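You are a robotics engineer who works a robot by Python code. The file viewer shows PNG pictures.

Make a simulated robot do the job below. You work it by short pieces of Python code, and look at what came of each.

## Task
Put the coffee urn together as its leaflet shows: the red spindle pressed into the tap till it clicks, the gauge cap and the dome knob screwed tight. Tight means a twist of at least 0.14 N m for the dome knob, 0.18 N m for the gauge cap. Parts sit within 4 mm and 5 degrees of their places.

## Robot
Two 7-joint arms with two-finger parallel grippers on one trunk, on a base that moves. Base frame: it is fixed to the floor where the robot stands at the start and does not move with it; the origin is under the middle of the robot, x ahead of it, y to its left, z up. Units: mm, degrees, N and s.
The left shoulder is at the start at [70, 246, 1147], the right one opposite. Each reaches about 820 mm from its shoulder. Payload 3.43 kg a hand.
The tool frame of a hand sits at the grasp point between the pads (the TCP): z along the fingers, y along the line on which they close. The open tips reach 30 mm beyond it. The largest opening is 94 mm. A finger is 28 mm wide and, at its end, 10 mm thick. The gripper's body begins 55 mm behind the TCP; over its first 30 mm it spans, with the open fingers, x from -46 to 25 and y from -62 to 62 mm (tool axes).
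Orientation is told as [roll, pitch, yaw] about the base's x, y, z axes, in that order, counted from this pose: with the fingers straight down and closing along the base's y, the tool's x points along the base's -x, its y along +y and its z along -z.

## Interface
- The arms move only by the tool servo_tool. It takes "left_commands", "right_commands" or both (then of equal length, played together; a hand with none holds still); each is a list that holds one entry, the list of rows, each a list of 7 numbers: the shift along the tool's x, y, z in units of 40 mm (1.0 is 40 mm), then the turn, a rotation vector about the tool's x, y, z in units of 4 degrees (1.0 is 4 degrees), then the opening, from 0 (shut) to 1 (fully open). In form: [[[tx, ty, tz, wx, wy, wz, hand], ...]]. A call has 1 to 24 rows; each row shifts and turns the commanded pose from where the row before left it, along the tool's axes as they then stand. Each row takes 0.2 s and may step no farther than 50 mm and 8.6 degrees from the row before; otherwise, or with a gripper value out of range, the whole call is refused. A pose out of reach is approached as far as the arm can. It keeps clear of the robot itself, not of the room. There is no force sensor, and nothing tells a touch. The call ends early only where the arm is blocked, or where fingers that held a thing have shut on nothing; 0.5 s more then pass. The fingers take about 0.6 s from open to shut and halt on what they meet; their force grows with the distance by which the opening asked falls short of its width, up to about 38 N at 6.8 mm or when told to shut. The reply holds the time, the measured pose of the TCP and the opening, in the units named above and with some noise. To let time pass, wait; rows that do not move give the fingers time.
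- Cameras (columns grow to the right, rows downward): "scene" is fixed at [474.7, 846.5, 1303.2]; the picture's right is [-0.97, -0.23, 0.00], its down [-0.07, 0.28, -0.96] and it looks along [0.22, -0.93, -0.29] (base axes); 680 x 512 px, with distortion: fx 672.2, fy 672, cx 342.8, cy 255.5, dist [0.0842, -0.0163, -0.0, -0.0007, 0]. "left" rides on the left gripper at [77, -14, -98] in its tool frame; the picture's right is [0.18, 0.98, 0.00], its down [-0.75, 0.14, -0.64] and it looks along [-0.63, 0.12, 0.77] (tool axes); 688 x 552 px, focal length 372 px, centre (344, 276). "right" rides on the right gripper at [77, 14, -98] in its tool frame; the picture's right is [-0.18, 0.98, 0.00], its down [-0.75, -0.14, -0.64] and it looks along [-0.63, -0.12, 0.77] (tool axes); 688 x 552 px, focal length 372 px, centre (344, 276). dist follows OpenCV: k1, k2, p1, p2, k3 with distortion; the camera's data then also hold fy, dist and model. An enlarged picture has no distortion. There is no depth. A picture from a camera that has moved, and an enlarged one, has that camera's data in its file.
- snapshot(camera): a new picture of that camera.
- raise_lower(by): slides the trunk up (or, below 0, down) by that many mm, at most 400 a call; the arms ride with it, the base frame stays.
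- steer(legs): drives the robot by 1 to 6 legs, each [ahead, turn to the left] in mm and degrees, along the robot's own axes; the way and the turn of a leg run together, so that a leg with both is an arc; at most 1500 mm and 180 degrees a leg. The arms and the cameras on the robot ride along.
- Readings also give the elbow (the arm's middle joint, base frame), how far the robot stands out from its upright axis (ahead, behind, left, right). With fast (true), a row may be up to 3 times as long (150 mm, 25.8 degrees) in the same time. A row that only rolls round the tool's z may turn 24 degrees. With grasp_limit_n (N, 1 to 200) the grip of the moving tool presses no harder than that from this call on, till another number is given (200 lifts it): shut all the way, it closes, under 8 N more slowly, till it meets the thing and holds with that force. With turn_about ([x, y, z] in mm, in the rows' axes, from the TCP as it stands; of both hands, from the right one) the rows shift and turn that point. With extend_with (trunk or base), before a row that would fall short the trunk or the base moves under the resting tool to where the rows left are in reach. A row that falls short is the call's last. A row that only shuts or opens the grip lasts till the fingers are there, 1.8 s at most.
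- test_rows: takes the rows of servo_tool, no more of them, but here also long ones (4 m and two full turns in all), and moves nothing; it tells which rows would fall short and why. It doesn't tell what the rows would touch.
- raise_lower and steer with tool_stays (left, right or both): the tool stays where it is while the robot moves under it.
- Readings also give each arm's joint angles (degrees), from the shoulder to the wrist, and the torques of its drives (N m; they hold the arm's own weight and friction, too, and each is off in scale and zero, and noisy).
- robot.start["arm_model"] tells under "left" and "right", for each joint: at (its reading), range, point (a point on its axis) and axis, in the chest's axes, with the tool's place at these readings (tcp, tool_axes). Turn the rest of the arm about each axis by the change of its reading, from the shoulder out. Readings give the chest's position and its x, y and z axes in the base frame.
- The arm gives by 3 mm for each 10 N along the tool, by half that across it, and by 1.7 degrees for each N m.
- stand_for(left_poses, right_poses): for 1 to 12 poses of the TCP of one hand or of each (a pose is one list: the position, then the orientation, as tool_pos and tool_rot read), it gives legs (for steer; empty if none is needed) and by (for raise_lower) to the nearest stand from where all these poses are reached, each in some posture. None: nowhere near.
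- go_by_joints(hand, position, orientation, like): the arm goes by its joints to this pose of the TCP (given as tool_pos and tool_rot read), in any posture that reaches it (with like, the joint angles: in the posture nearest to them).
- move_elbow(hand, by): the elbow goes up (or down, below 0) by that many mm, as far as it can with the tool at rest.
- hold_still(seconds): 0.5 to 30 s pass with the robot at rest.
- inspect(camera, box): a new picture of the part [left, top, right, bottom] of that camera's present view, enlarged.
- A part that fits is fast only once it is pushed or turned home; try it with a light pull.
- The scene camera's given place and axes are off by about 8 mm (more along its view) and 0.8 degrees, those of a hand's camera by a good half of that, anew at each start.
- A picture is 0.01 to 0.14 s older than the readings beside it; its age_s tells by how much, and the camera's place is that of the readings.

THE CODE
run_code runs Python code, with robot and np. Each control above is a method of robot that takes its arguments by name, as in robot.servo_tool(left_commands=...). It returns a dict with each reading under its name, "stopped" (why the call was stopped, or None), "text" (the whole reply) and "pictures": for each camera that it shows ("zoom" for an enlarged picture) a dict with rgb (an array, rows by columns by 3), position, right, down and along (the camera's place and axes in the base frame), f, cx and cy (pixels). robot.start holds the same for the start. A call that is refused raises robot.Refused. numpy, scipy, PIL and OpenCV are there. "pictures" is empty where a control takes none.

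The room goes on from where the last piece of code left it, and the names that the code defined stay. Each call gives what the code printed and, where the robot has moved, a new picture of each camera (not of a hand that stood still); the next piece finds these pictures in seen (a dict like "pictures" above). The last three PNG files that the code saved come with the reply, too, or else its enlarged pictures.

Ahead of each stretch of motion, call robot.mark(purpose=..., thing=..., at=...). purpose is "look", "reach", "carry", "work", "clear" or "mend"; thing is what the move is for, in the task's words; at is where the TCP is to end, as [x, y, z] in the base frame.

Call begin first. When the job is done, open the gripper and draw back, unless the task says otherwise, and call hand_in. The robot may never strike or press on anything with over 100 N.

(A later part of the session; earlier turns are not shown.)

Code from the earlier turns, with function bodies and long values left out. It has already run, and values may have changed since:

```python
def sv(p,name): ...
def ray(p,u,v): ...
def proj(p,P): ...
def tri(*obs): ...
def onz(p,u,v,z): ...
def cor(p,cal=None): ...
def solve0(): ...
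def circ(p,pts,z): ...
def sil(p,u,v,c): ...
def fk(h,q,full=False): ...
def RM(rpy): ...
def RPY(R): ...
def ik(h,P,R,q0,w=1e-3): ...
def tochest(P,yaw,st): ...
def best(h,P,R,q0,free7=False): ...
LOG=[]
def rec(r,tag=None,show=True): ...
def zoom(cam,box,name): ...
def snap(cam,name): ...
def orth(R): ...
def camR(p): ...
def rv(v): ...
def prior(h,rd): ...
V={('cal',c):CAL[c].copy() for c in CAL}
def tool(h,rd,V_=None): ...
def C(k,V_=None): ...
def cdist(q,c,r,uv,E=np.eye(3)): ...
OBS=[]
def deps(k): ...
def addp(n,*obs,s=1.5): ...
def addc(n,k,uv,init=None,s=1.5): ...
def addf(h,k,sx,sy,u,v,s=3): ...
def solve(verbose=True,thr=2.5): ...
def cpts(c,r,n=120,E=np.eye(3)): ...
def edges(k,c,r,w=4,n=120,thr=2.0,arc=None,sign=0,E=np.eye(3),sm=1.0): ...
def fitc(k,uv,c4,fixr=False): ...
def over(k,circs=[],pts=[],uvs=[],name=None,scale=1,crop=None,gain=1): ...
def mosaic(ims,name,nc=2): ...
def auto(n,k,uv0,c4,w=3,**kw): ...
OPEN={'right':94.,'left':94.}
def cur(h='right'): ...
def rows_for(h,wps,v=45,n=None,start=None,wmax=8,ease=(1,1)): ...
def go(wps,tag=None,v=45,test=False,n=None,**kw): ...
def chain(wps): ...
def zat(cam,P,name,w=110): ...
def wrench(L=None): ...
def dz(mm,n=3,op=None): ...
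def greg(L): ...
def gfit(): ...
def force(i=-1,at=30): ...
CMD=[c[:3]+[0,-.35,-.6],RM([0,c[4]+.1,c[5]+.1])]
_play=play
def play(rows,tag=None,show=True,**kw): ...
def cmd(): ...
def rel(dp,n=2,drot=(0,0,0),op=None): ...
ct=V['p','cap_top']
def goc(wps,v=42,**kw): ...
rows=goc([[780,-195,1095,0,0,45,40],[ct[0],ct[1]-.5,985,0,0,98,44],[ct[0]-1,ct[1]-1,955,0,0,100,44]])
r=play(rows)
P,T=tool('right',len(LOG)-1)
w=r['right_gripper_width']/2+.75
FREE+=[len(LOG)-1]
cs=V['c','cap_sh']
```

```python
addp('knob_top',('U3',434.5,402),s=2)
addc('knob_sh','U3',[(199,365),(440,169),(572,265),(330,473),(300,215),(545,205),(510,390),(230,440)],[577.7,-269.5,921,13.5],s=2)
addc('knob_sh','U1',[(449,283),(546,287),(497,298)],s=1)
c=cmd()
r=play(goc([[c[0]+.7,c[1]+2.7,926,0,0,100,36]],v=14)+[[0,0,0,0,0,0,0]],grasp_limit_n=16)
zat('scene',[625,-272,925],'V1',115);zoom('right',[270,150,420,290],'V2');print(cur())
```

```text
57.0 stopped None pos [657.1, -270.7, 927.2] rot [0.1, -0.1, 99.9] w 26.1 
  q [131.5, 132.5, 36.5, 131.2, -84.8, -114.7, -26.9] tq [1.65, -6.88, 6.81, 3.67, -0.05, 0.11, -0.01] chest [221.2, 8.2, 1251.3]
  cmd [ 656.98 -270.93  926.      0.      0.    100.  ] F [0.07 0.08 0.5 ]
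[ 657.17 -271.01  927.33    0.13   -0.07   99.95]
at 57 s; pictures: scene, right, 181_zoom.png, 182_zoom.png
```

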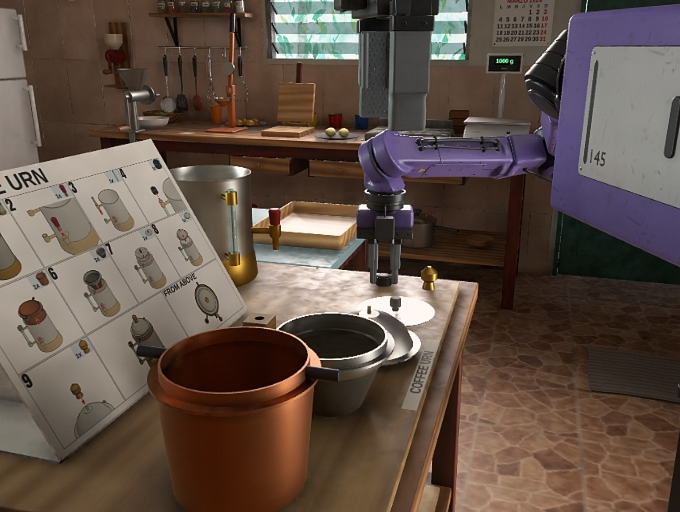

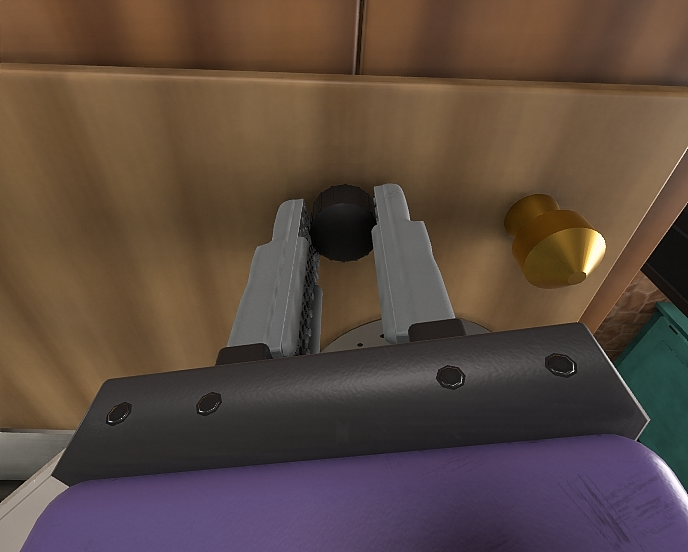

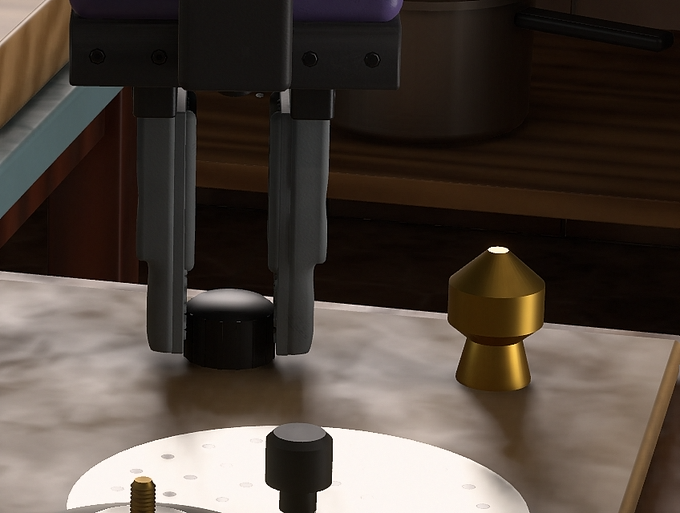

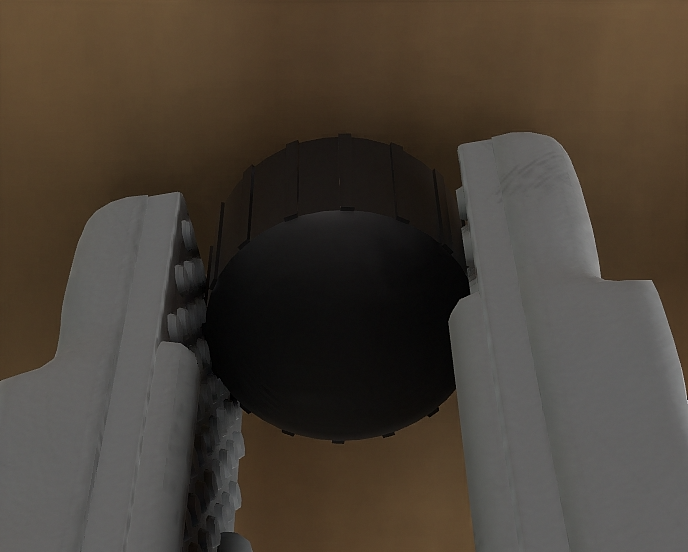

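```python
addc('cap_g','V2',[(342,209),(206,325),(338,440),(250,240),(440,243),(250,409),(432,411)],V['c','cap_sh'],s=2)
addc('cap_g','V1',[(185,310),(275,310),(230,321.5)],s=1)
addp('knob_top',('auto28right',577,277),s=1)
solve(['cap_g','knob_sh','knob_top']);P,T=tool('right',len(LOG)-1);cap_t=T.T@(V['c','cap_g'][:3]-P);print(cur(),cap_t)
gu=V['c','gupc'];off=RM([0,0,195])@cap_t;tg=gu[:2]-off[:2]-[1,1.2];print(tg)
c=cmd();robot.mark(purpose="carry",thing="gauge cap",at=[gu[0],gu[1],1100])
r=play(goc([[c[0]+2,c[1]+1,960,0,0,102],[775,-212,1100,0,0,150],[tg[0],tg[1],1124,0,0,195]])+dz(11,3))
zat('scene',gu[:3]+[0,0,10],'W1',110);zoom('right',[270,150,420,290],'W2');print(cur())
```

```text
cost 243.8 big: [('knob_top@auto28right', np.float64(38.7))]
('p', 'knob_top') [ 577.58 -269.37  931.66] +- [0.4 0.5 0.8]
('c', 'knob_sh') [ 577.49 -269.29  921.23   14.05] +- [0.4 0.5 0.8 0.1]
('c', 'cap_g') [ 657.16 -271.68  906.63   13.56] +- [0.4 0.7 0.8 0.1]
[ 657.16 -271.03  927.44    0.13   -0.07   99.95] [ 0.66  0.05 20.8 ]
[ 889.6  -163.11]
61.2 stopped None pos [891.8, -162.3, 1112.7] rot [0.1, -0.5, -165.1] w 26.1 
  q [124.1, 61.6, 51.8, 82.5, -41.4, -103.0, -123.5] tq [13.23, -6.64, 8.7, -2.83, 0.0, 0.15, 0.0] chest [220.6, 7.3, 1250.7]
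  cmd [ 889.6  -163.11 1113.      0.      0.   -165.  ] F [ 0.09  0.34 -0.17]
[ 891.59 -162.47 1112.75    0.07   -0.46 -165.07]
at 61 s; pictures: scene, right, 185_zoom.png, 186_zoom.png
```

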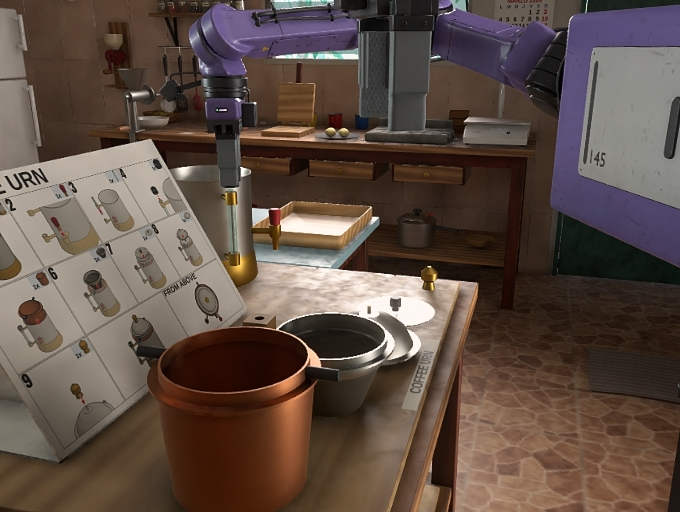

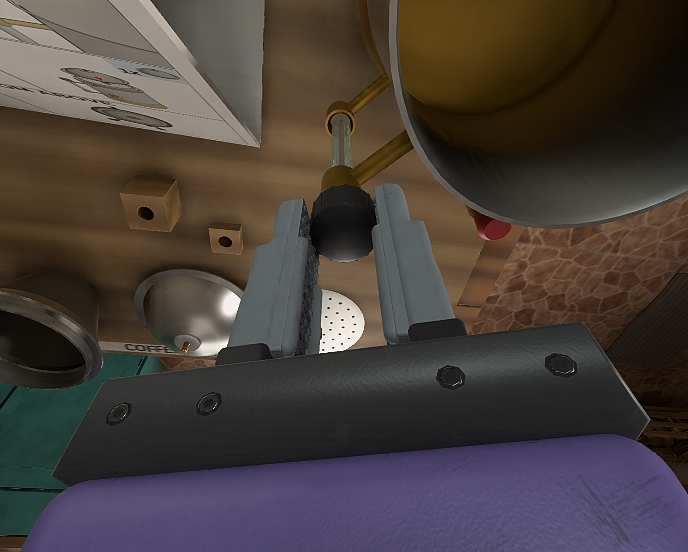

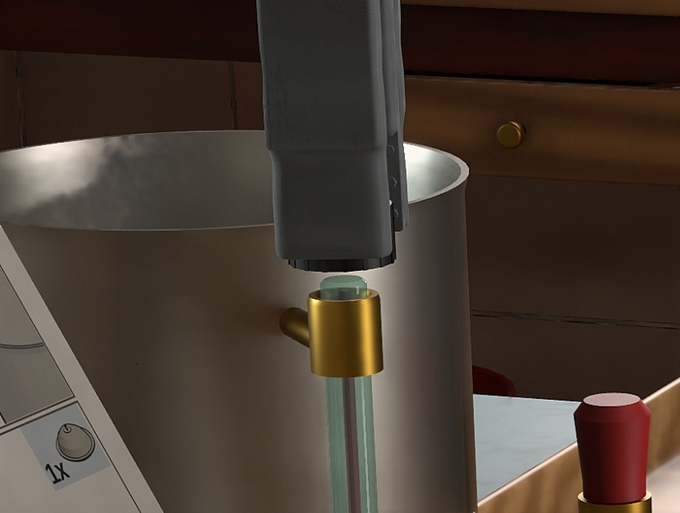

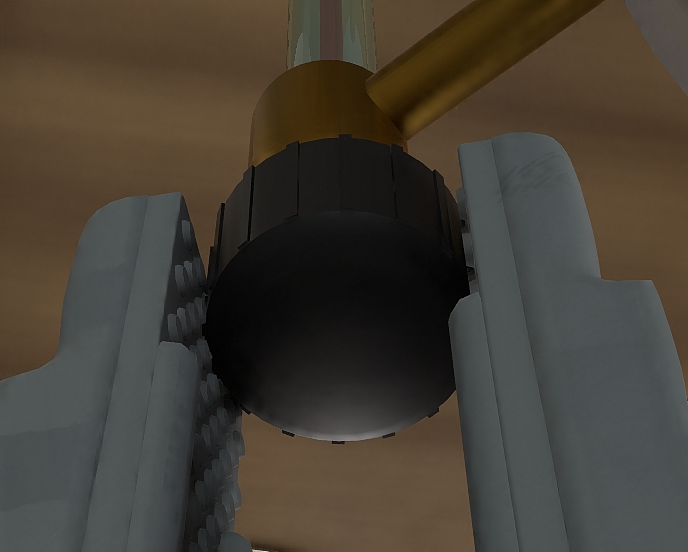

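```python
FREE+=[len(LOG)-2,len(LOG)-1]
OBS[:]=[o for o in OBS if o[0]!='knob_top@auto28right']
zoom('right',[380,0,688,245],'W3');zat('right',V['c','gloc'][:3]+[0,0,30],'W4',115)
addc('gupb','W2',[(329,60),(251,135),(275,81),(365,67)],[891.3,-161.8,1049.5,9.15],s=2)
addc('gupb','T3',[(350,274),(271,350),(296,293),(404,294),(429,345)],s=2)
addc('gupb','W1',[(311,368),(383.5,368),(347,376)],s=1)
addc('gupc','T3',[(352,357),(267,432),(437,430),(352,504)],s=2)
addc('cap_h','W2',[(342,210),(205,325),(338,441),(250,240),(440,243),(250,409),(432,411)],[891,-162,1092,13.55],s=2)
addc('cap_hb','W2',[(342,137),(270,158),(415,160)],[891,-162,1077,13.55],s=2)
addc('cap_hb','W1',[(288.5,261),(394.5,261),(341,272)],s=1)
I=auto('urn_in','W3',None,V['c','urn_in'],w=7,arc=[(120,230)],sign=1)
solve(['cap_h','cap_hb','gupb','gupc','urn_in','right',len(LOG)-1]);P,T=tool('right',len(LOG)-1);print(cur(),P+T@cap_t)
mosaic([I,over('W4',[V['c','gloc'],V['c','gupb']])],'m1.png')
```

```text
urn_in W3 [ 973.73 -248.77 1081.54   78.51] 17 0.55
cost 130.6 big: [("('st', 'right', 29)", np.float64(2.7))]
('cal', 'right') [-1.35 -0.44 -4.12  0.01  0.44  0.01] +- [0.2 0.5 0.6 0.1 0.1 0.1]
('c', 'gupc') [ 891.59 -161.73 1069.61    9.14] +- [0.3 0.3 0.8 0. ]
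('c', 'urn_in') [ 970.63 -246.68 1082.15   75.15] +- [0.5 0.4 0.8 0.2]
('c', 'gupb') [ 891.64 -161.83 1049.93    9.51] +- [0.3 0.3 0.8 0.1]
('st', 'right', 29) [-1.21 -0.58 -1.9   0.1   0.01 -0.02] +- [0.5 0.4 0.5 0.1 0.1 0.1]
('c', 'cap_h') [ 893.13 -162.78 1093.53   13.2 ] +- [553.9  52.2 825.7  92.6]
('c', 'cap_hb') [ 891.94 -162.73 1078.35   13.73] +- [0.4 0.4 0.8 0.2]
[ 890.38 -163.05 1110.86   -0.03   -0.45 -165.09] [ 890.88 -162.96 1090.05]
at 61 s; pictures: m1.png
```

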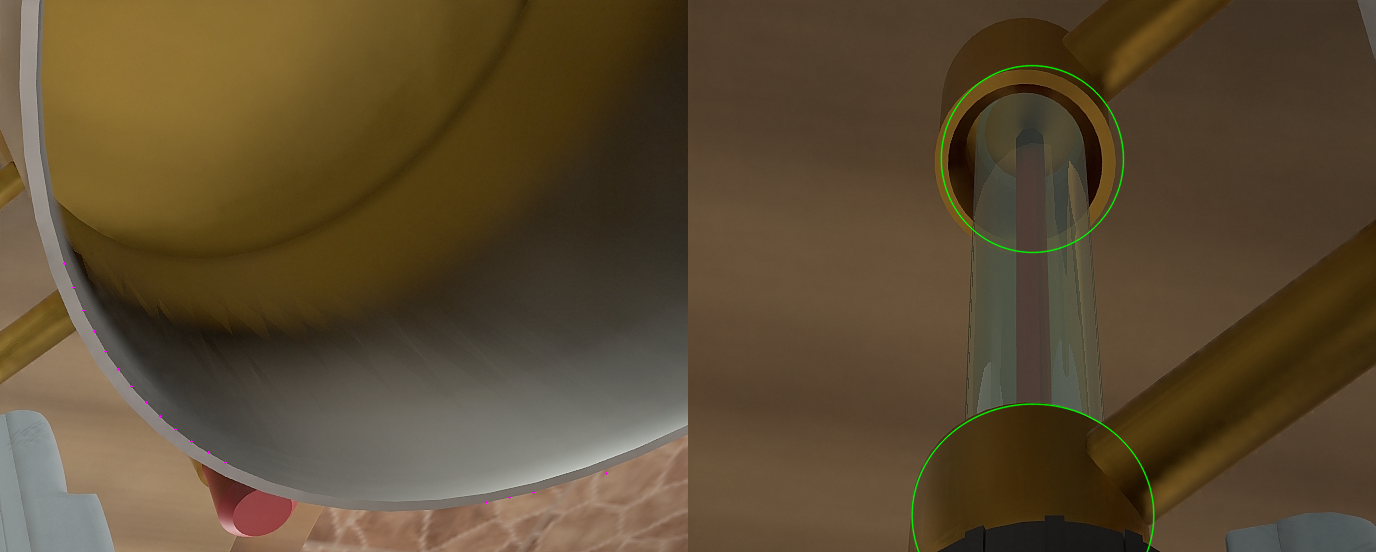

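```python
OBS[:]=[o for o in OBS if not o[0].startswith('cap_h@')];V.pop(('c','cap_h'))
I=auto('urn_in','W3',[(40,0),(38,100),(66,263),(146,402),(226,463),(400,501),(560,477),(688,420)],V['c','urn_in'],w=3,arc=[(100,260)])
I=auto('urn','W3',[(25,0),(21,100),(55,280),(140,418),(400,511),(560,487),(688,430)],V['c','urn'],w=3,arc=[(100,260)])
addc('gloc','W4',[(337,69),(247,162),(428,160),(275,228),(410,215)],s=1.5)
solve(['cap_hb','gupb','gupc','urn_in','urn','right',len(LOG)-1]);P,T=tool('right',len(LOG)-1);print(cur(),P+T@cap_t)
```

```text
urn_in W3 [ 969.13 -244.33 1082.15   72.48] 40 0.2
urn W3 [ 969.04 -244.41 1081.89   74.71] 40 0.23
cost 104.9 big: []
('cal', 'right') [-1.64 -0.31 -4.21  0.06  0.53  0.08] +- [0.2 0.5 0.6 0.1 0.1 0.1]
('c', 'urn') [ 970.14 -246.88 1081.56   76.96] +- [0.4 0.4 0.8 0.2]
('c', 'gupc') [ 891.45 -161.72 1069.39    9.14] +- [0.3 0.3 0.8 0. ]
('c', 'urn_in') [ 970.15 -246.88 1081.57   74.73] +- [0.4 0.4 0.8 0.2]
('c', 'gupb') [ 891.39 -161.8  1049.77    9.48] +- [0.3 0.3 0.8 0.1]
('st', 'right', 29) [-0.35 -0.44  0.7  -0.02  0.01 -0.04] +- [0.4 0.4 0.4 0.1 0.1 0.1]
('c', 'cap_hb') [ 891.61 -162.7  1078.21   13.66] +- [0.4 0.4 0.8 0.2]
[ 891.24 -162.91 1113.45    0.09   -0.48 -165.11] [ 891.73 -162.87 1092.64]
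at 61 s; pictures: none, as the robot has not moved
```

```python
r=play(rel([-.3,.9,-3],1)+dz(9,3))
for i in range(3):
    if force()[0][2]<-2.5: break
    r=play(dz(2,1))
zat('scene',gu[:3]+[0,0,10],'X1',110);zoom('right',[270,150,420,290],'X2');print(cur())
```

```text
62.4 stopped None pos [890.4, -161.8, 1103.8] rot [0.2, -0.3, -165.1] w 26.1 
  q [123.1, 61.6, 51.6, 82.9, -42.6, -101.2, -124.0] tq [10.43, -6.64, 7.02, -1.14, 0.47, 0.44, 0.05] chest [220.8, 7.7, 1251.6]
  cmd [ 889.3  -162.21 1101.      0.      0.   -165.  ] F [-1.15  2.38 -6.27]
[ 890.79 -161.58 1103.78    0.18   -0.3  -165.14]
at 62 s; pictures: scene, right, 191_zoom.png, 192_zoom.png
```

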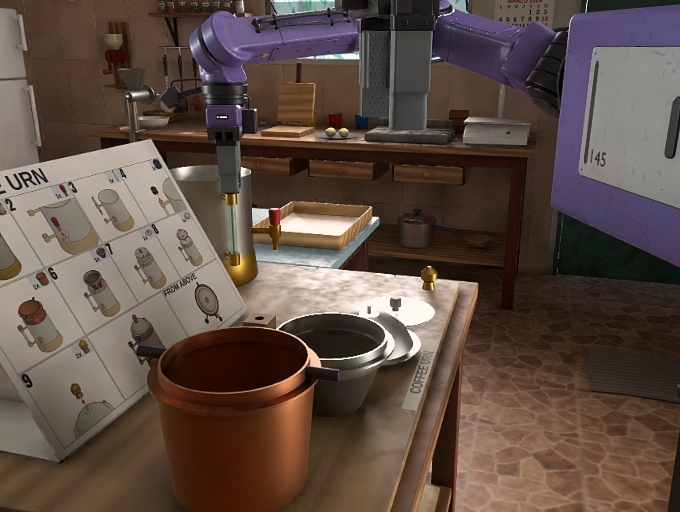

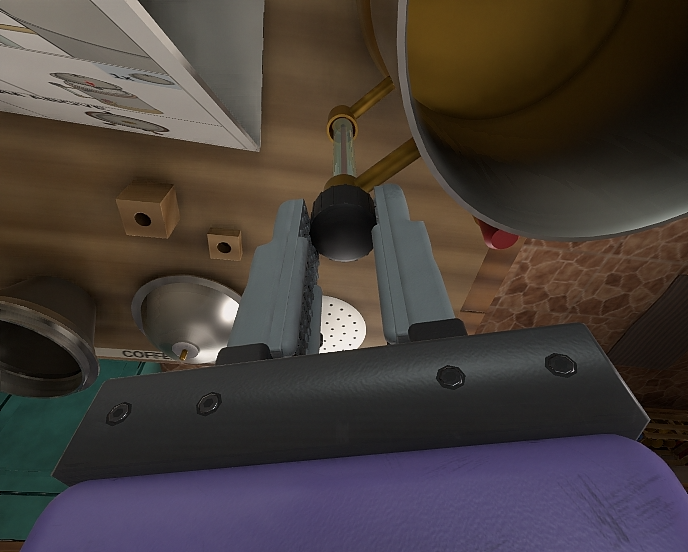

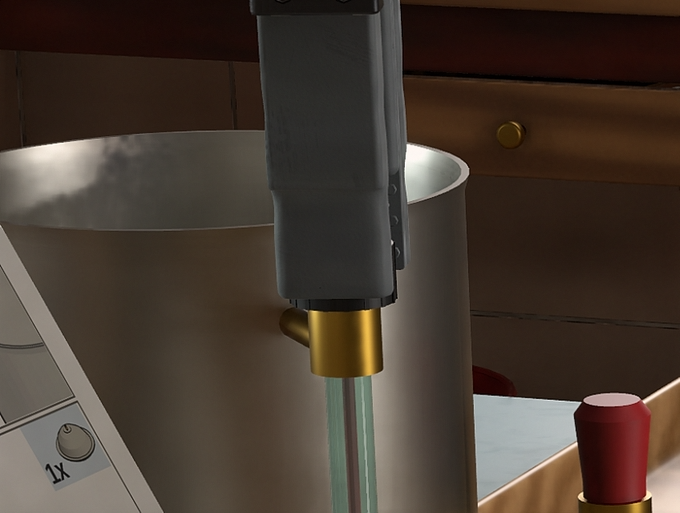

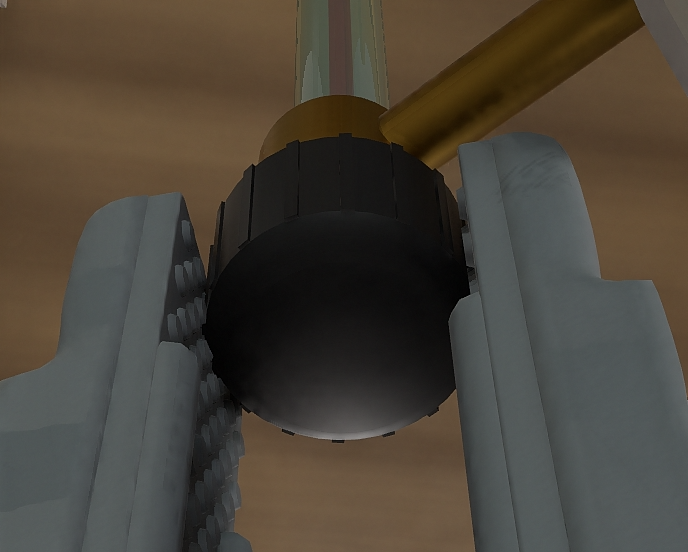

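```python
def twist(deg,about,step=18):
    n=int(np.ceil(abs(deg)/step));rows=[[0,0,0,0,0,deg/n/4,OPEN['right']/94]]*n
    r=_play(rows,turn_about=[float(a) for a in about])
    a=np.array(about,float);A_=CMD[0]+CMD[1]@a;CMD[1]=CMD[1]@rv([0,0,deg]);CMD[0]=A_-CMD[1]@a
    print('  cmd',cmd(),'F',force()[0],'twist',r['right_joint torques'][6]);return r
robot.mark(purpose="work",thing="gauge cap",at=[891,-162,1101])
r=twist(120,[.55,0,0])
zat('scene',gu[:3]+[0,0,10],'Y1',110);zoom('right',[270,150,420,290],'Y2');print(cur())
```

```text
64.5 stopped None pos [891.4, -160.7, 1103.2] rot [0.2, -0.1, 75.4] w 26.0 
  q [136.2, 53.7, 29.7, 83.1, -35.1, -89.2, -13.1] tq [10.56, -7.16, 6.07, -2.92, 0.38, -0.27, 0.1] chest [221.7, 7.5, 1251.8]
  cmd [ 889.98 -161.53 1101.      0.      0.     75.  ] F [-3.29 -0.14 -4.21] twist 0.1
[ 890.67 -160.1  1103.28    0.11   -0.06   75.45]
at 64 s; pictures: scene, right, 195_zoom.png, 196_zoom.png
```

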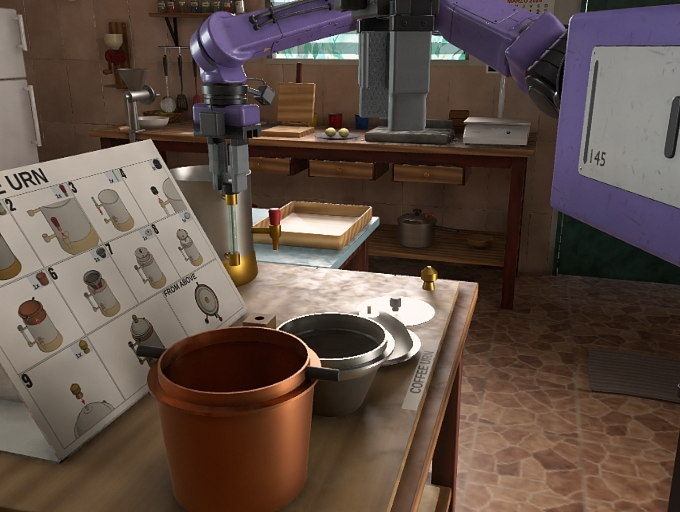

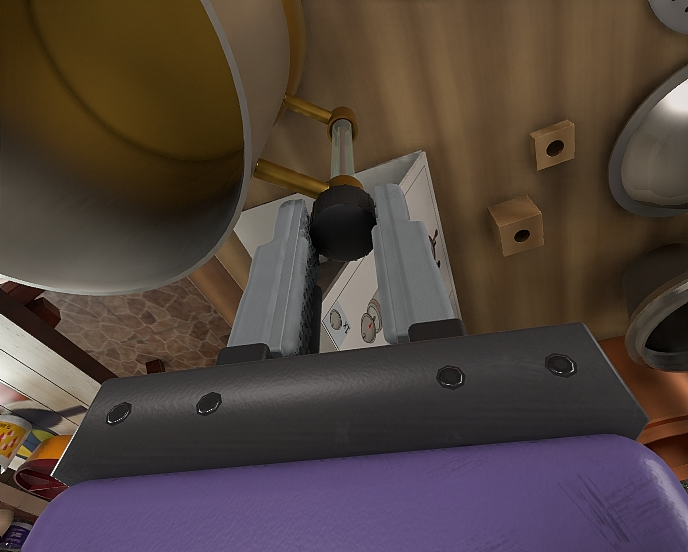

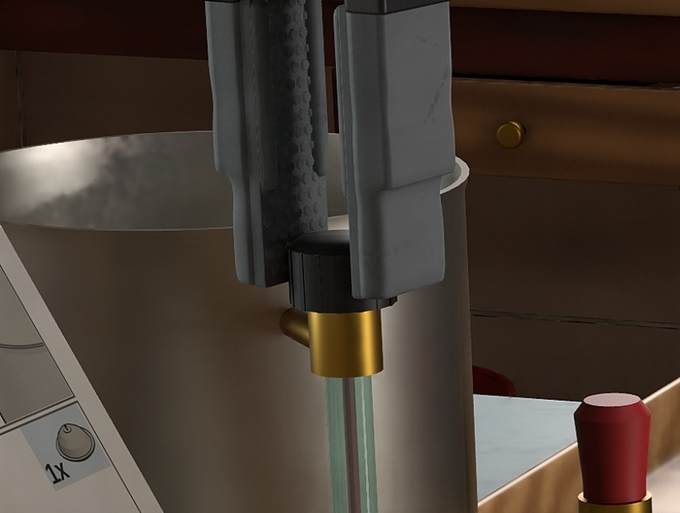

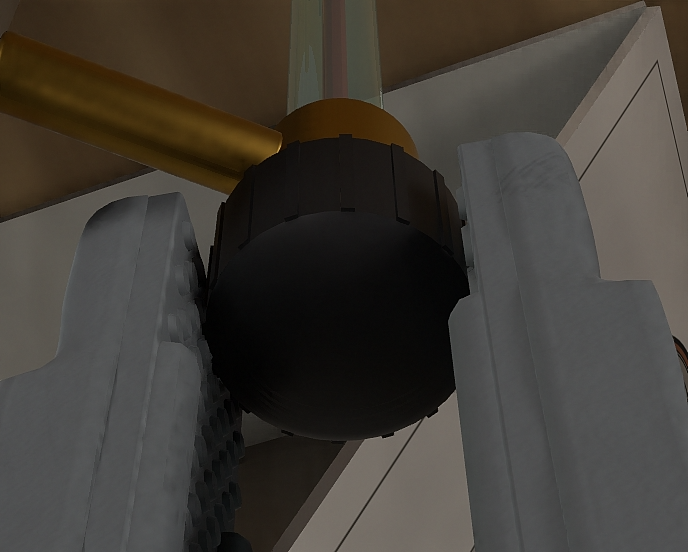

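```python
r=twist(108,[.55,0,0])
if r['right_joint torques'][6]<.2: r=twist(min(70,165-r['right_joint angles'][6]),[.55,0,0])
zat('scene',gu[:3]+[0,0,10],'Y3',110);zoom('right',[270,150,420,290],'Y4');print(cur())
```

```text
66.3 stopped None pos [892.4, -161.9, 1102.1] rot [0.1, 0.0, -32.6] w 26.0 
  q [143.8, 36.9, 6.2, 82.9, -16.7, -74.6, 78.5] tq [12.79, -7.42, 4.21, -4.86, 0.25, -0.17, 0.1] chest [221.7, 7.4, 1251.5]
  cmd [ 890.3  -162.36 1101.      0.      0.    -33.  ] F [-2.37  0.16 -1.97] twist 0.1
67.7 stopped None pos [891.1, -161.8, 1101.9] rot [-0.1, 0.1, -102.6] w 26.0 
  q [143.7, 23.0, -7.8, 83.2, 2.6, -67.4, 133.7] tq [12.32, -5.87, 1.6, -5.53, 0.05, 0.2, 0.09] chest [220.9, 8.4, 1251.4]
  cmd [ 889.71 -162.6  1101.      0.      0.   -103.  ] F [ 0.14  0.21 -5.  ] twist 0.09
[ 891.08 -162.4  1102.13   -0.07    0.12 -102.61]
at 68 s; pictures: scene, right, 200_zoom.png, 201_zoom.png
```

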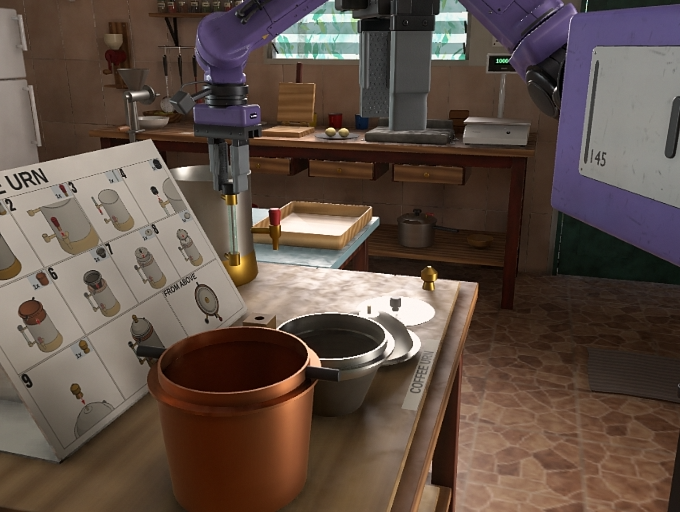

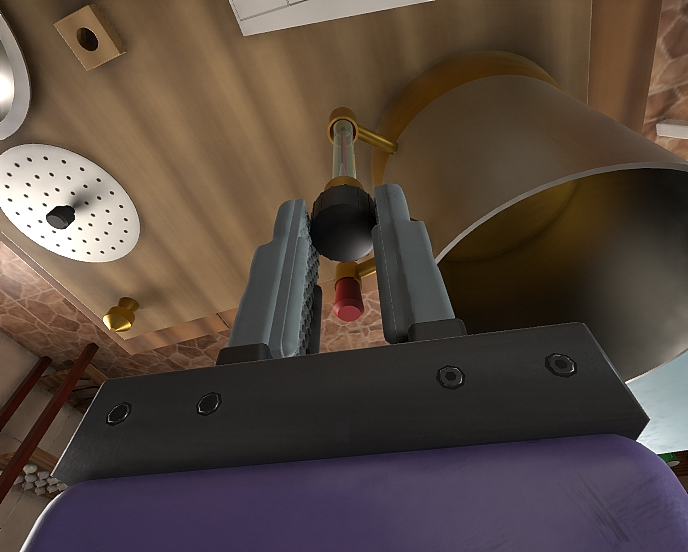

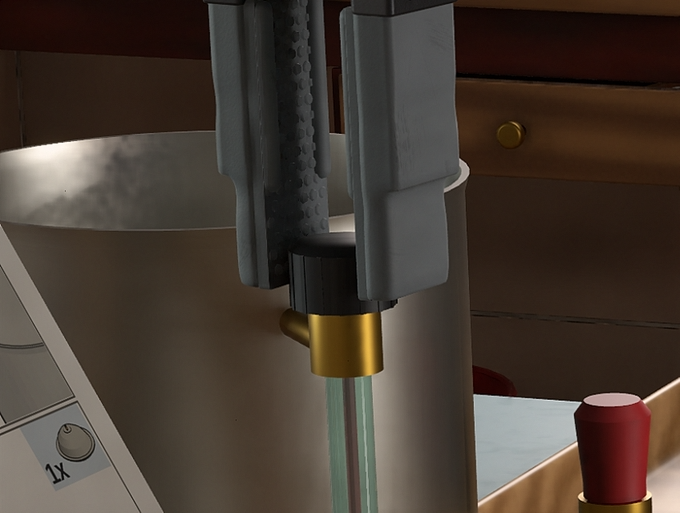

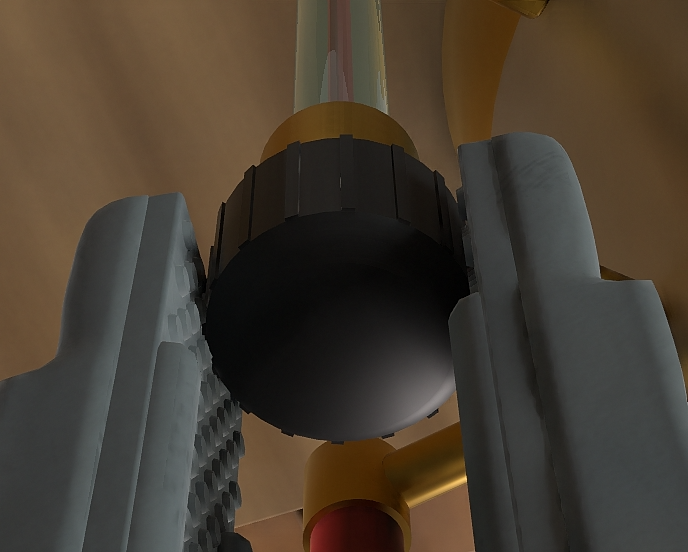

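```python
r=twist(34,[.55,0,0])
zoom('right',[270,150,420,290],'Y5');print(cur())
```

```text
68.7 stopped None pos [890.7, -161.7, 1101.8] rot [0.0, -0.1, -136.8] w 26.0 
  q [142.3, 16.7, -13.8, 83.3, 13.0, -66.1, 160.8] tq [12.52, -5.01, -0.25, -6.08, -0.2, 0.1, 0.06] chest [221.0, 8.8, 1251.9]
  cmd [ 889.43 -162.44 1101.      0.      0.   -137.  ] F [ 0.42 -1.29 -4.43] twist 0.06
[ 890.57 -161.59 1102.01   -0.06   -0.   -136.74]
at 69 s; pictures: scene, right, 204_zoom.png
```

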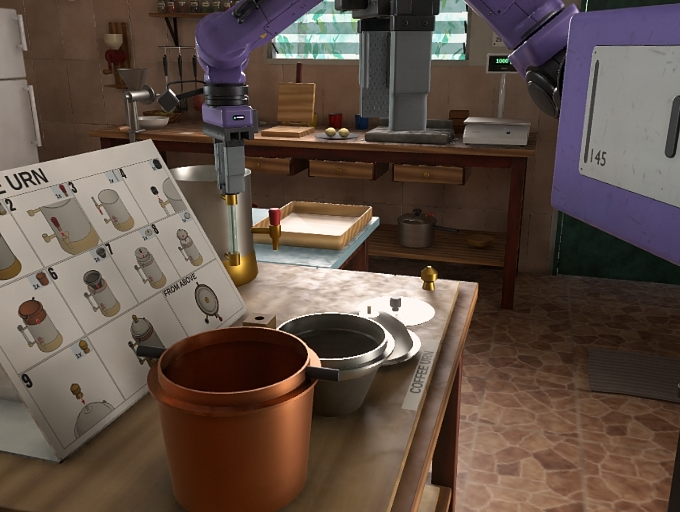

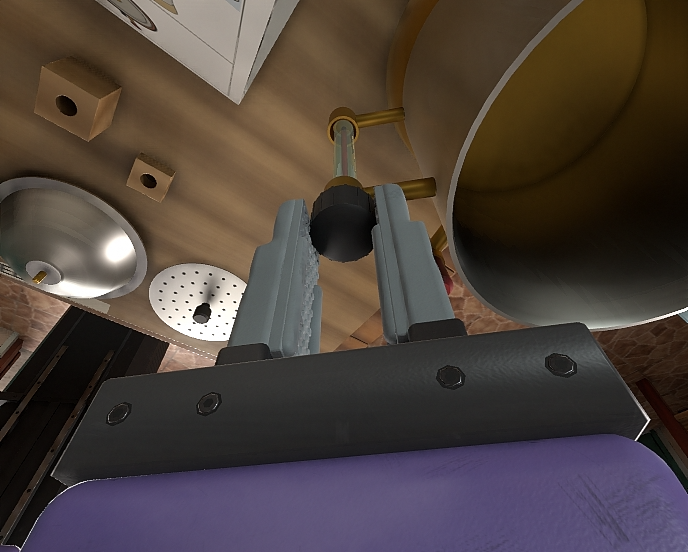

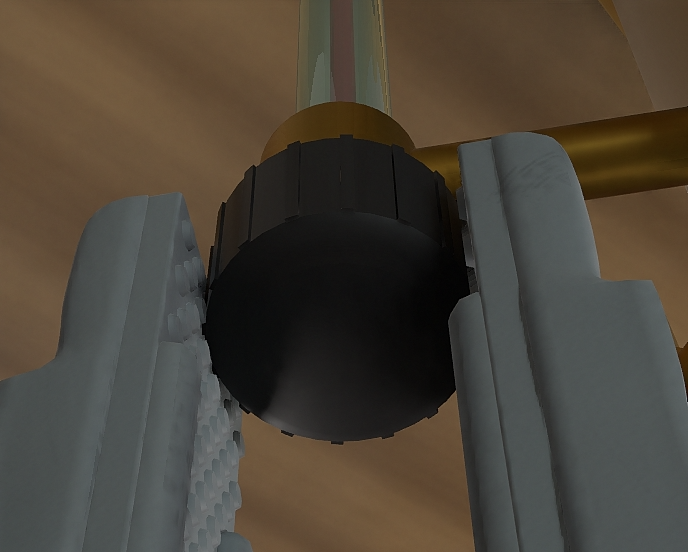

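```python
c=cmd()
rows=rel([890.0-c[0],-162.1-c[1],0],1,op=35);rows[0][6]=35/94
rows+=[[0,0,0,0,0,0,35/94]]+[[0,0,0,0,0,-22.5/4,35/94]]*12+[[0,0,0,0,0,0,35/94],[0,0,0,0,0,0,0]]
r=play(rows,grasp_limit_n=18)
zoom('right',[270,150,420,290],'Y6')
def tw(deg,down=0,step=18):
    n=int(np.ceil(abs(deg)/step));rows=[[0,0,0,0,0,deg/n/4,OPEN['right']/94]]*n
    if down: rows=[[0,0,down/40,0,0,0,OPEN['right']/94]]+rows
    return play(rows)
r=tw(72,.8)
zoom('right',[270,150,420,290],'Y7')
```

```text
73.3 stopped None pos [891.4, -162.2, 1101.5] rot [0.3, -0.1, 133.0] w 26.0 
  q [131.9, 57.4, 37.5, 83.2, -38.5, -93.9, -67.1] tq [13.14, -6.19, 7.35, -2.57, -0.01, -0.16, 0.03] chest [223.1, 8.6, 1252.3]
  cmd [ 890.  -162.1 1101.     0.     0.   133. ] F [-2.03 -0.71 -0.93]
75.0 stopped None pos [889.4, -161.8, 1101.5] rot [0.1, 0.1, 61.0] w 25.9 
  q [139.2, 49.8, 22.7, 83.2, -31.2, -85.0, -2.5] tq [12.77, -7.69, 6.05, -4.07, 0.07, 0.12, 0.1] chest [220.1, 7.0, 1250.4]
  cmd [ 890.  -162.1 1100.2    0.     0.    61. ] F [-0.42  0.29 -2.58]
at 75 s; pictures: scene, right, 207_zoom.png, 209_zoom.png
```

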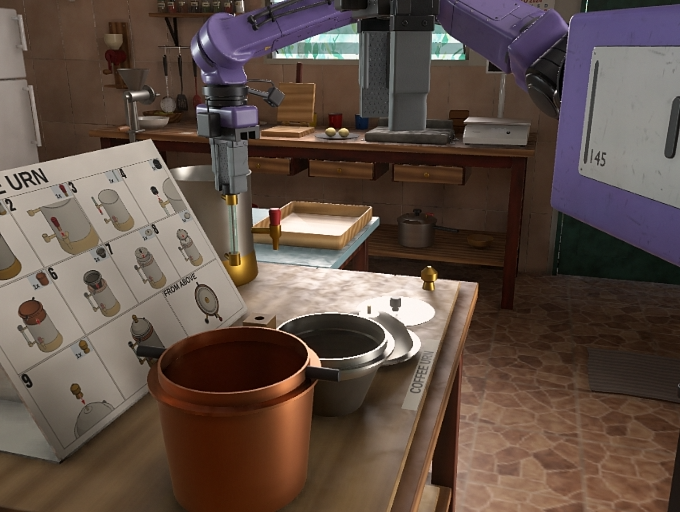

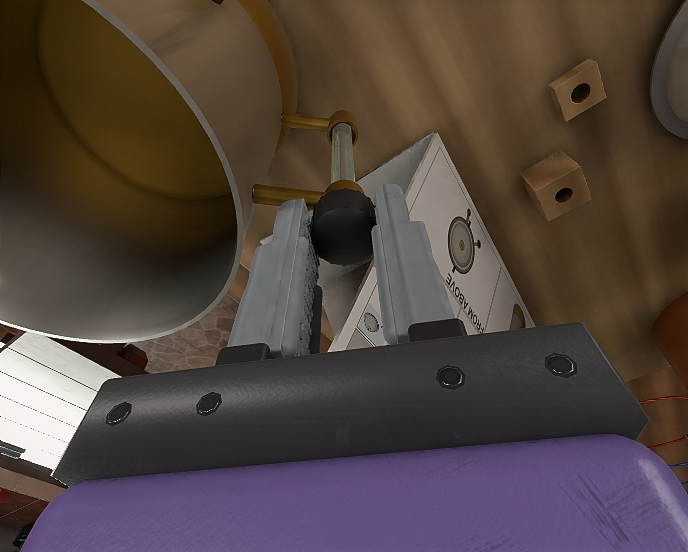

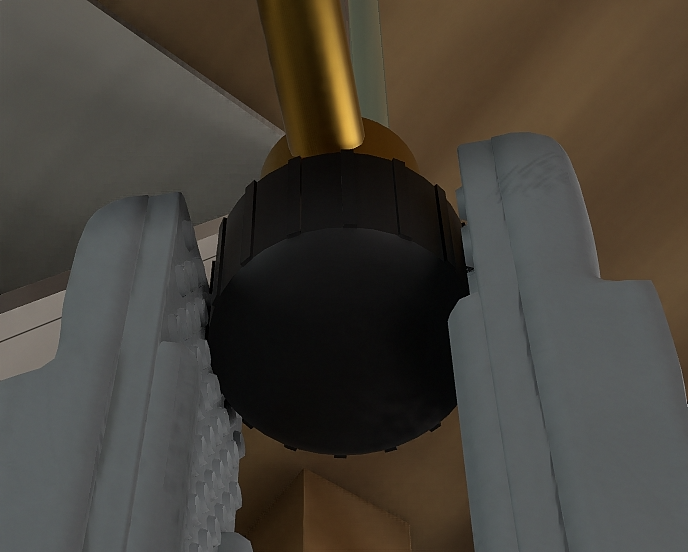

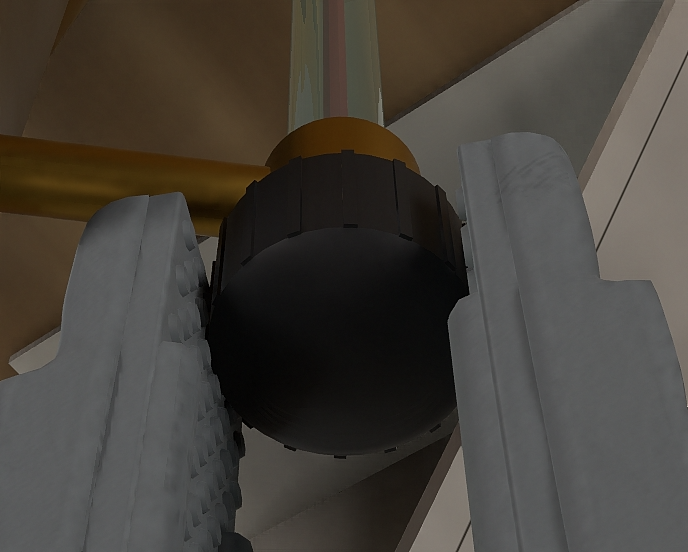

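```python
for i in range(3):
    r=twist(63,[-.8,0,0],step=21)
    if r['right_joint torques'][6]>.2 or r['stopped']: break
zat('scene',gu[:3]+[0,0,10],'Y8',110);zoom('right',[270,150,420,290],'Y9')
```

```text
76.3 stopped None pos [889.0, -161.3, 1101.3] rot [0.0, 0.1, -2.2] w 25.9 
  q [143.5, 39.5, 8.9, 83.6, -20.2, -75.9, 50.8] tq [12.97, -6.68, 5.26, -6.01, -0.17, -0.2, 0.12] chest [220.5, 6.9, 1250.7]
  cmd [ 889.59 -161.37 1100.2     0.      0.     -2.  ] F [-0.64 -1.01 -0.26] twist 0.12
77.5 stopped None pos [890.7, -161.2, 1100.4] rot [0.0, 0.1, -64.8] w 25.9 
  q [144.1, 26.6, -4.2, 83.6, -3.2, -68.4, 100.2] tq [13.82, -6.93, 3.36, -6.25, 0.31, 0.05, 0.1] chest [222.0, 7.0, 1251.3]
  cmd [ 890.05 -160.68 1100.2     0.      0.    -65.  ] F [-1.26  1.29 -0.48] twist 0.1
78.7 stopped None pos [892.2, -161.3, 1099.7] rot [-0.1, -0.3, -128.0] w 25.9 
  q [141.5, 14.9, -15.2, 82.9, 15.8, -66.4, 150.7] tq [15.33, -5.72, 0.31, -7.26, 0.11, 0.3, 0.09] chest [221.5, 7.3, 1251.1]
  cmd [ 890.88 -160.77 1100.2     0.      0.   -128.  ] F [0.57 0.45 0.18] twist 0.09
at 79 s; pictures: scene, right, 214_zoom.png, 215_zoom.png
```

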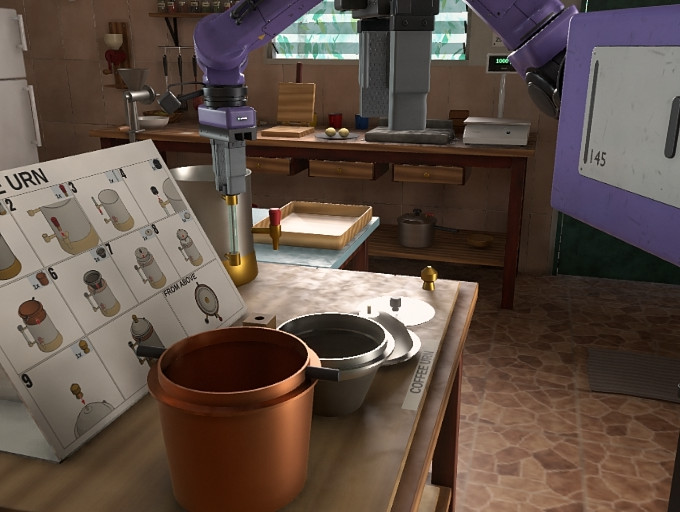

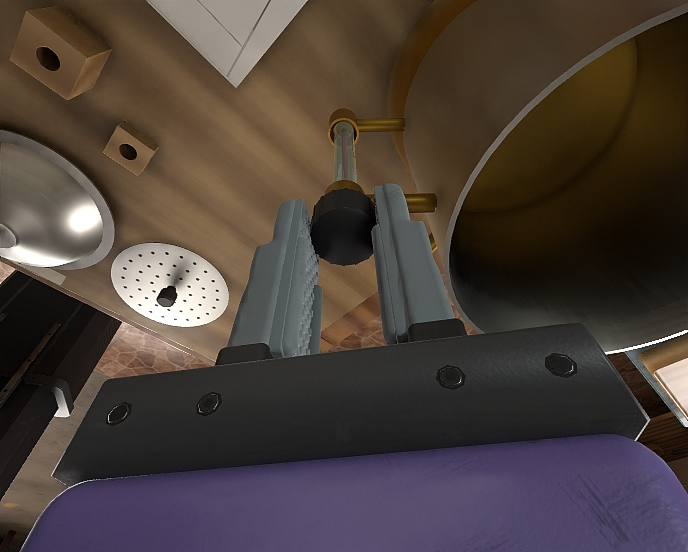

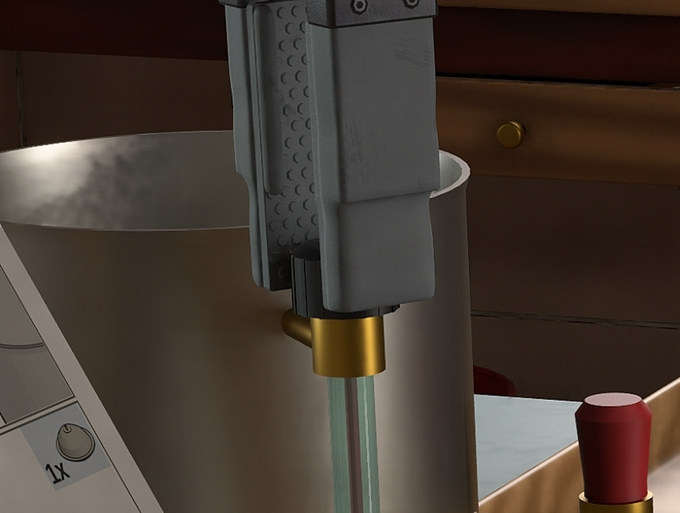

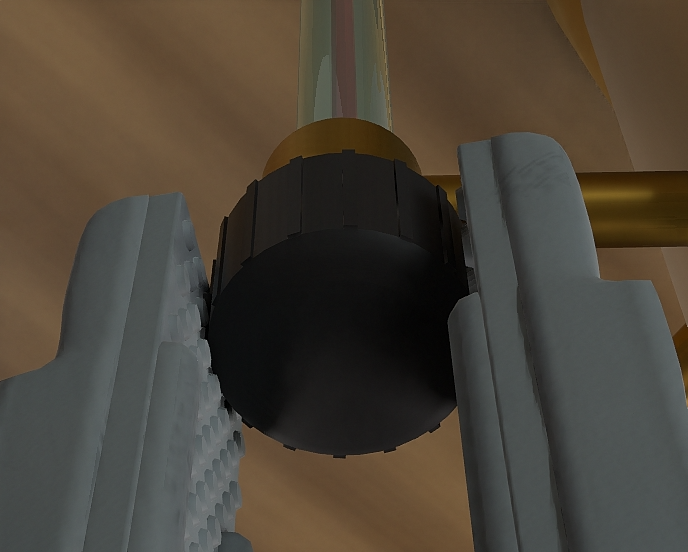

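```python
c=cmd()
rows=rel([890.1-c[0],-161.6-c[1],0],1,op=35);rows[0][6]=35/94
rows+=[[0,0,0,0,0,0,35/94]]+[[0,0,0,0,0,-22.5/4,35/94]]*11+[[0,0,0,0,0,0,35/94],[0,0,0,0,0,0,0]]
r=play(rows,grasp_limit_n=18)
zoom('right',[270,150,420,290],'Y10')
r=tw(63,.6,21)
for i in range(3):
    if r['right_joint torques'][6]>.18 or r['stopped']: break
    r=tw(42,0,21)
zat('scene',gu[:3]+[0,0,10],'Y11',110);zoom('right',[270,150,420,290],'Y12')
```

```text
82.8 stopped None pos [892.0, -161.8, 1099.6] rot [0.5, 0.0, 119.8] w 26.1 
  q [132.8, 55.9, 34.9, 82.8, -37.3, -92.3, -55.1] tq [14.67, -8.14, 8.9, -5.15, -0.28, 0.19, 0.01] chest [221.8, 7.6, 1252.3]
  cmd [ 890.1 -161.6 1100.2    0.     0.   119.5] F [ 1.98 -0.09  2.53]
84.3 stopped None pos [889.8, -161.3, 1100.4] rot [0.2, 0.2, 56.6] w 26.0 
  q [138.8, 49.7, 22.8, 83.1, -31.3, -84.8, 1.8] tq [12.79, -7.77, 6.15, -4.23, 0.17, 0.16, 0.06] chest [222.0, 7.7, 1252.7]
  cmd [ 890.1 -161.6 1099.6    0.     0.    56.5] F [-0.43  0.59 -2.41]
85.3 stopped None pos [889.7, -161.2, 1100.3] rot [0.1, 0.3, 14.5] w 26.0 
  q [142.2, 43.0, 13.2, 83.1, -24.0, -78.7, 37.4] tq [13.04, -7.32, 4.73, -5.02, -0.28, 0.05, 0.09] chest [221.3, 8.6, 1251.6]
  cmd [ 890.1 -161.6 1099.6    0.     0.    14.5] F [ 0.48 -0.94 -2.68]
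86.3 stopped None pos [889.7, -161.2, 1100.1] rot [0.0, 0.4, -27.2] w 26.0 
  q [143.9, 35.0, 4.0, 83.3, -14.4, -72.7, 71.1] tq [13.75, -7.56, 3.88, -6.5, -0.04, -0.14, 0.1] chest [221.8, 8.2, 1251.8]
  cmd [ 890.1 -161.6 1099.6    0.     0.   -27.5] F [-0.75 -0.95  0.32]
87.3 stopped None pos [889.7, -161.0, 1100.0] rot [0.0, -0.2, -69.4] w 26.0 
  q [143.8, 26.2, -4.6, 83.5, -2.8, -68.1, 104.4] tq [13.77, -6.55, 2.59, -6.94, 0.04, 0.12, 0.06] chest [221.4, 7.0, 1251.7]
  cmd [ 890.1 -161.6 1099.6    0.     0.   -69.5] F [ 0.2   0.01 -0.75]
at 87 s; pictures: scene, right, 218_zoom.png, 223_zoom.png, 224_zoom.png
```

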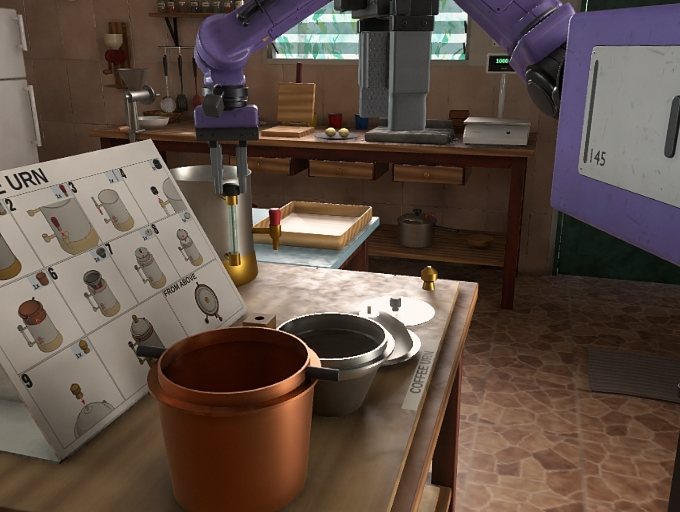

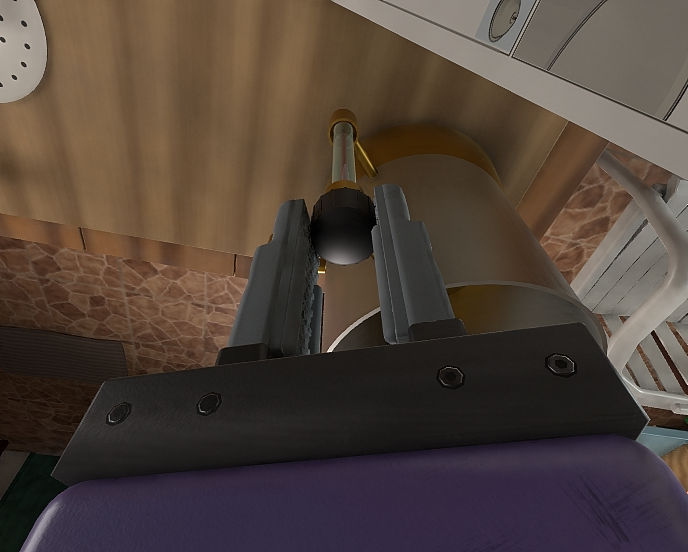

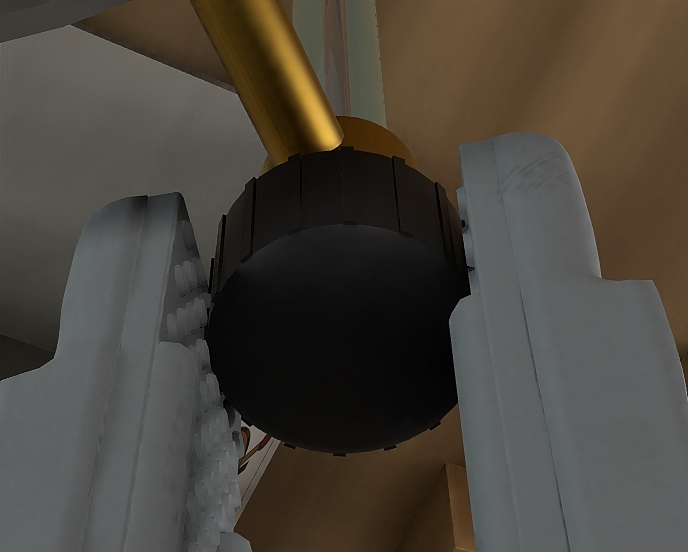

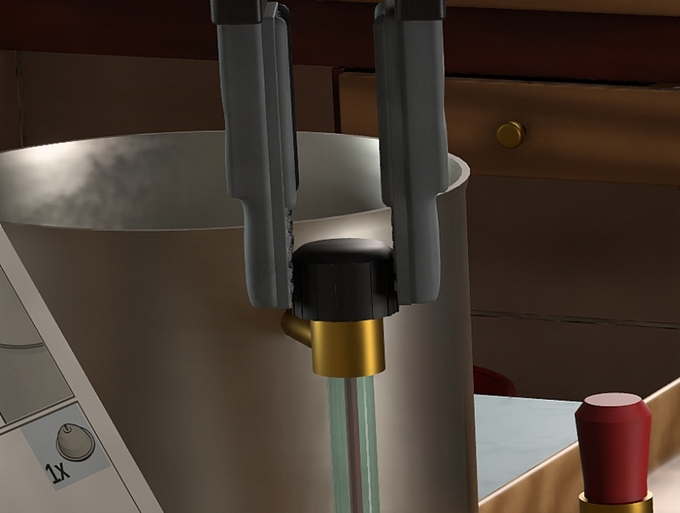

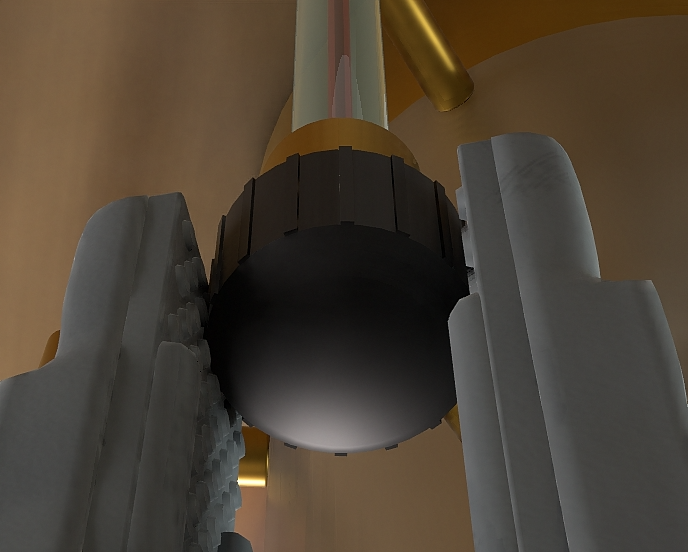

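```python
r=tw(36,.4,18)
if r['right_joint torques'][6]<.18: r=tw(36,0,18)
zat('scene',gu[:3]+[0,0,10],'Y13',110);zoom('right',[270,150,420,290],'Y14')
```

```text
88.6 stopped None pos [891.5, -161.5, 1098.8] rot [-0.2, -0.1, -105.5] w 26.0 
  q [142.9, 19.4, -11.2, 83.5, 8.3, -66.4, 132.7] tq [13.52, -5.65, 1.17, -5.99, -0.08, -0.18, 0.07] chest [223.3, 7.2, 1251.5]
  cmd [ 890.1 -161.6 1099.2    0.     0.  -105.5] F [-1.61 -0.39 -1.64]
89.6 stopped None pos [891.6, -161.5, 1098.7] rot [-0.1, -0.3, -141.4] w 26.0 
  q [140.8, 12.5, -17.7, 83.3, 20.1, -65.9, 160.9] tq [15.55, -5.48, -0.63, -8.19, -0.01, 0.33, 0.11] chest [222.6, 7.4, 1252.7]
  cmd [ 890.1 -161.6 1099.2    0.     0.  -141.5] F [ 1.37 -0.3   1.34]
at 90 s; pictures: scene, right, 228_zoom.png, 229_zoom.png
```

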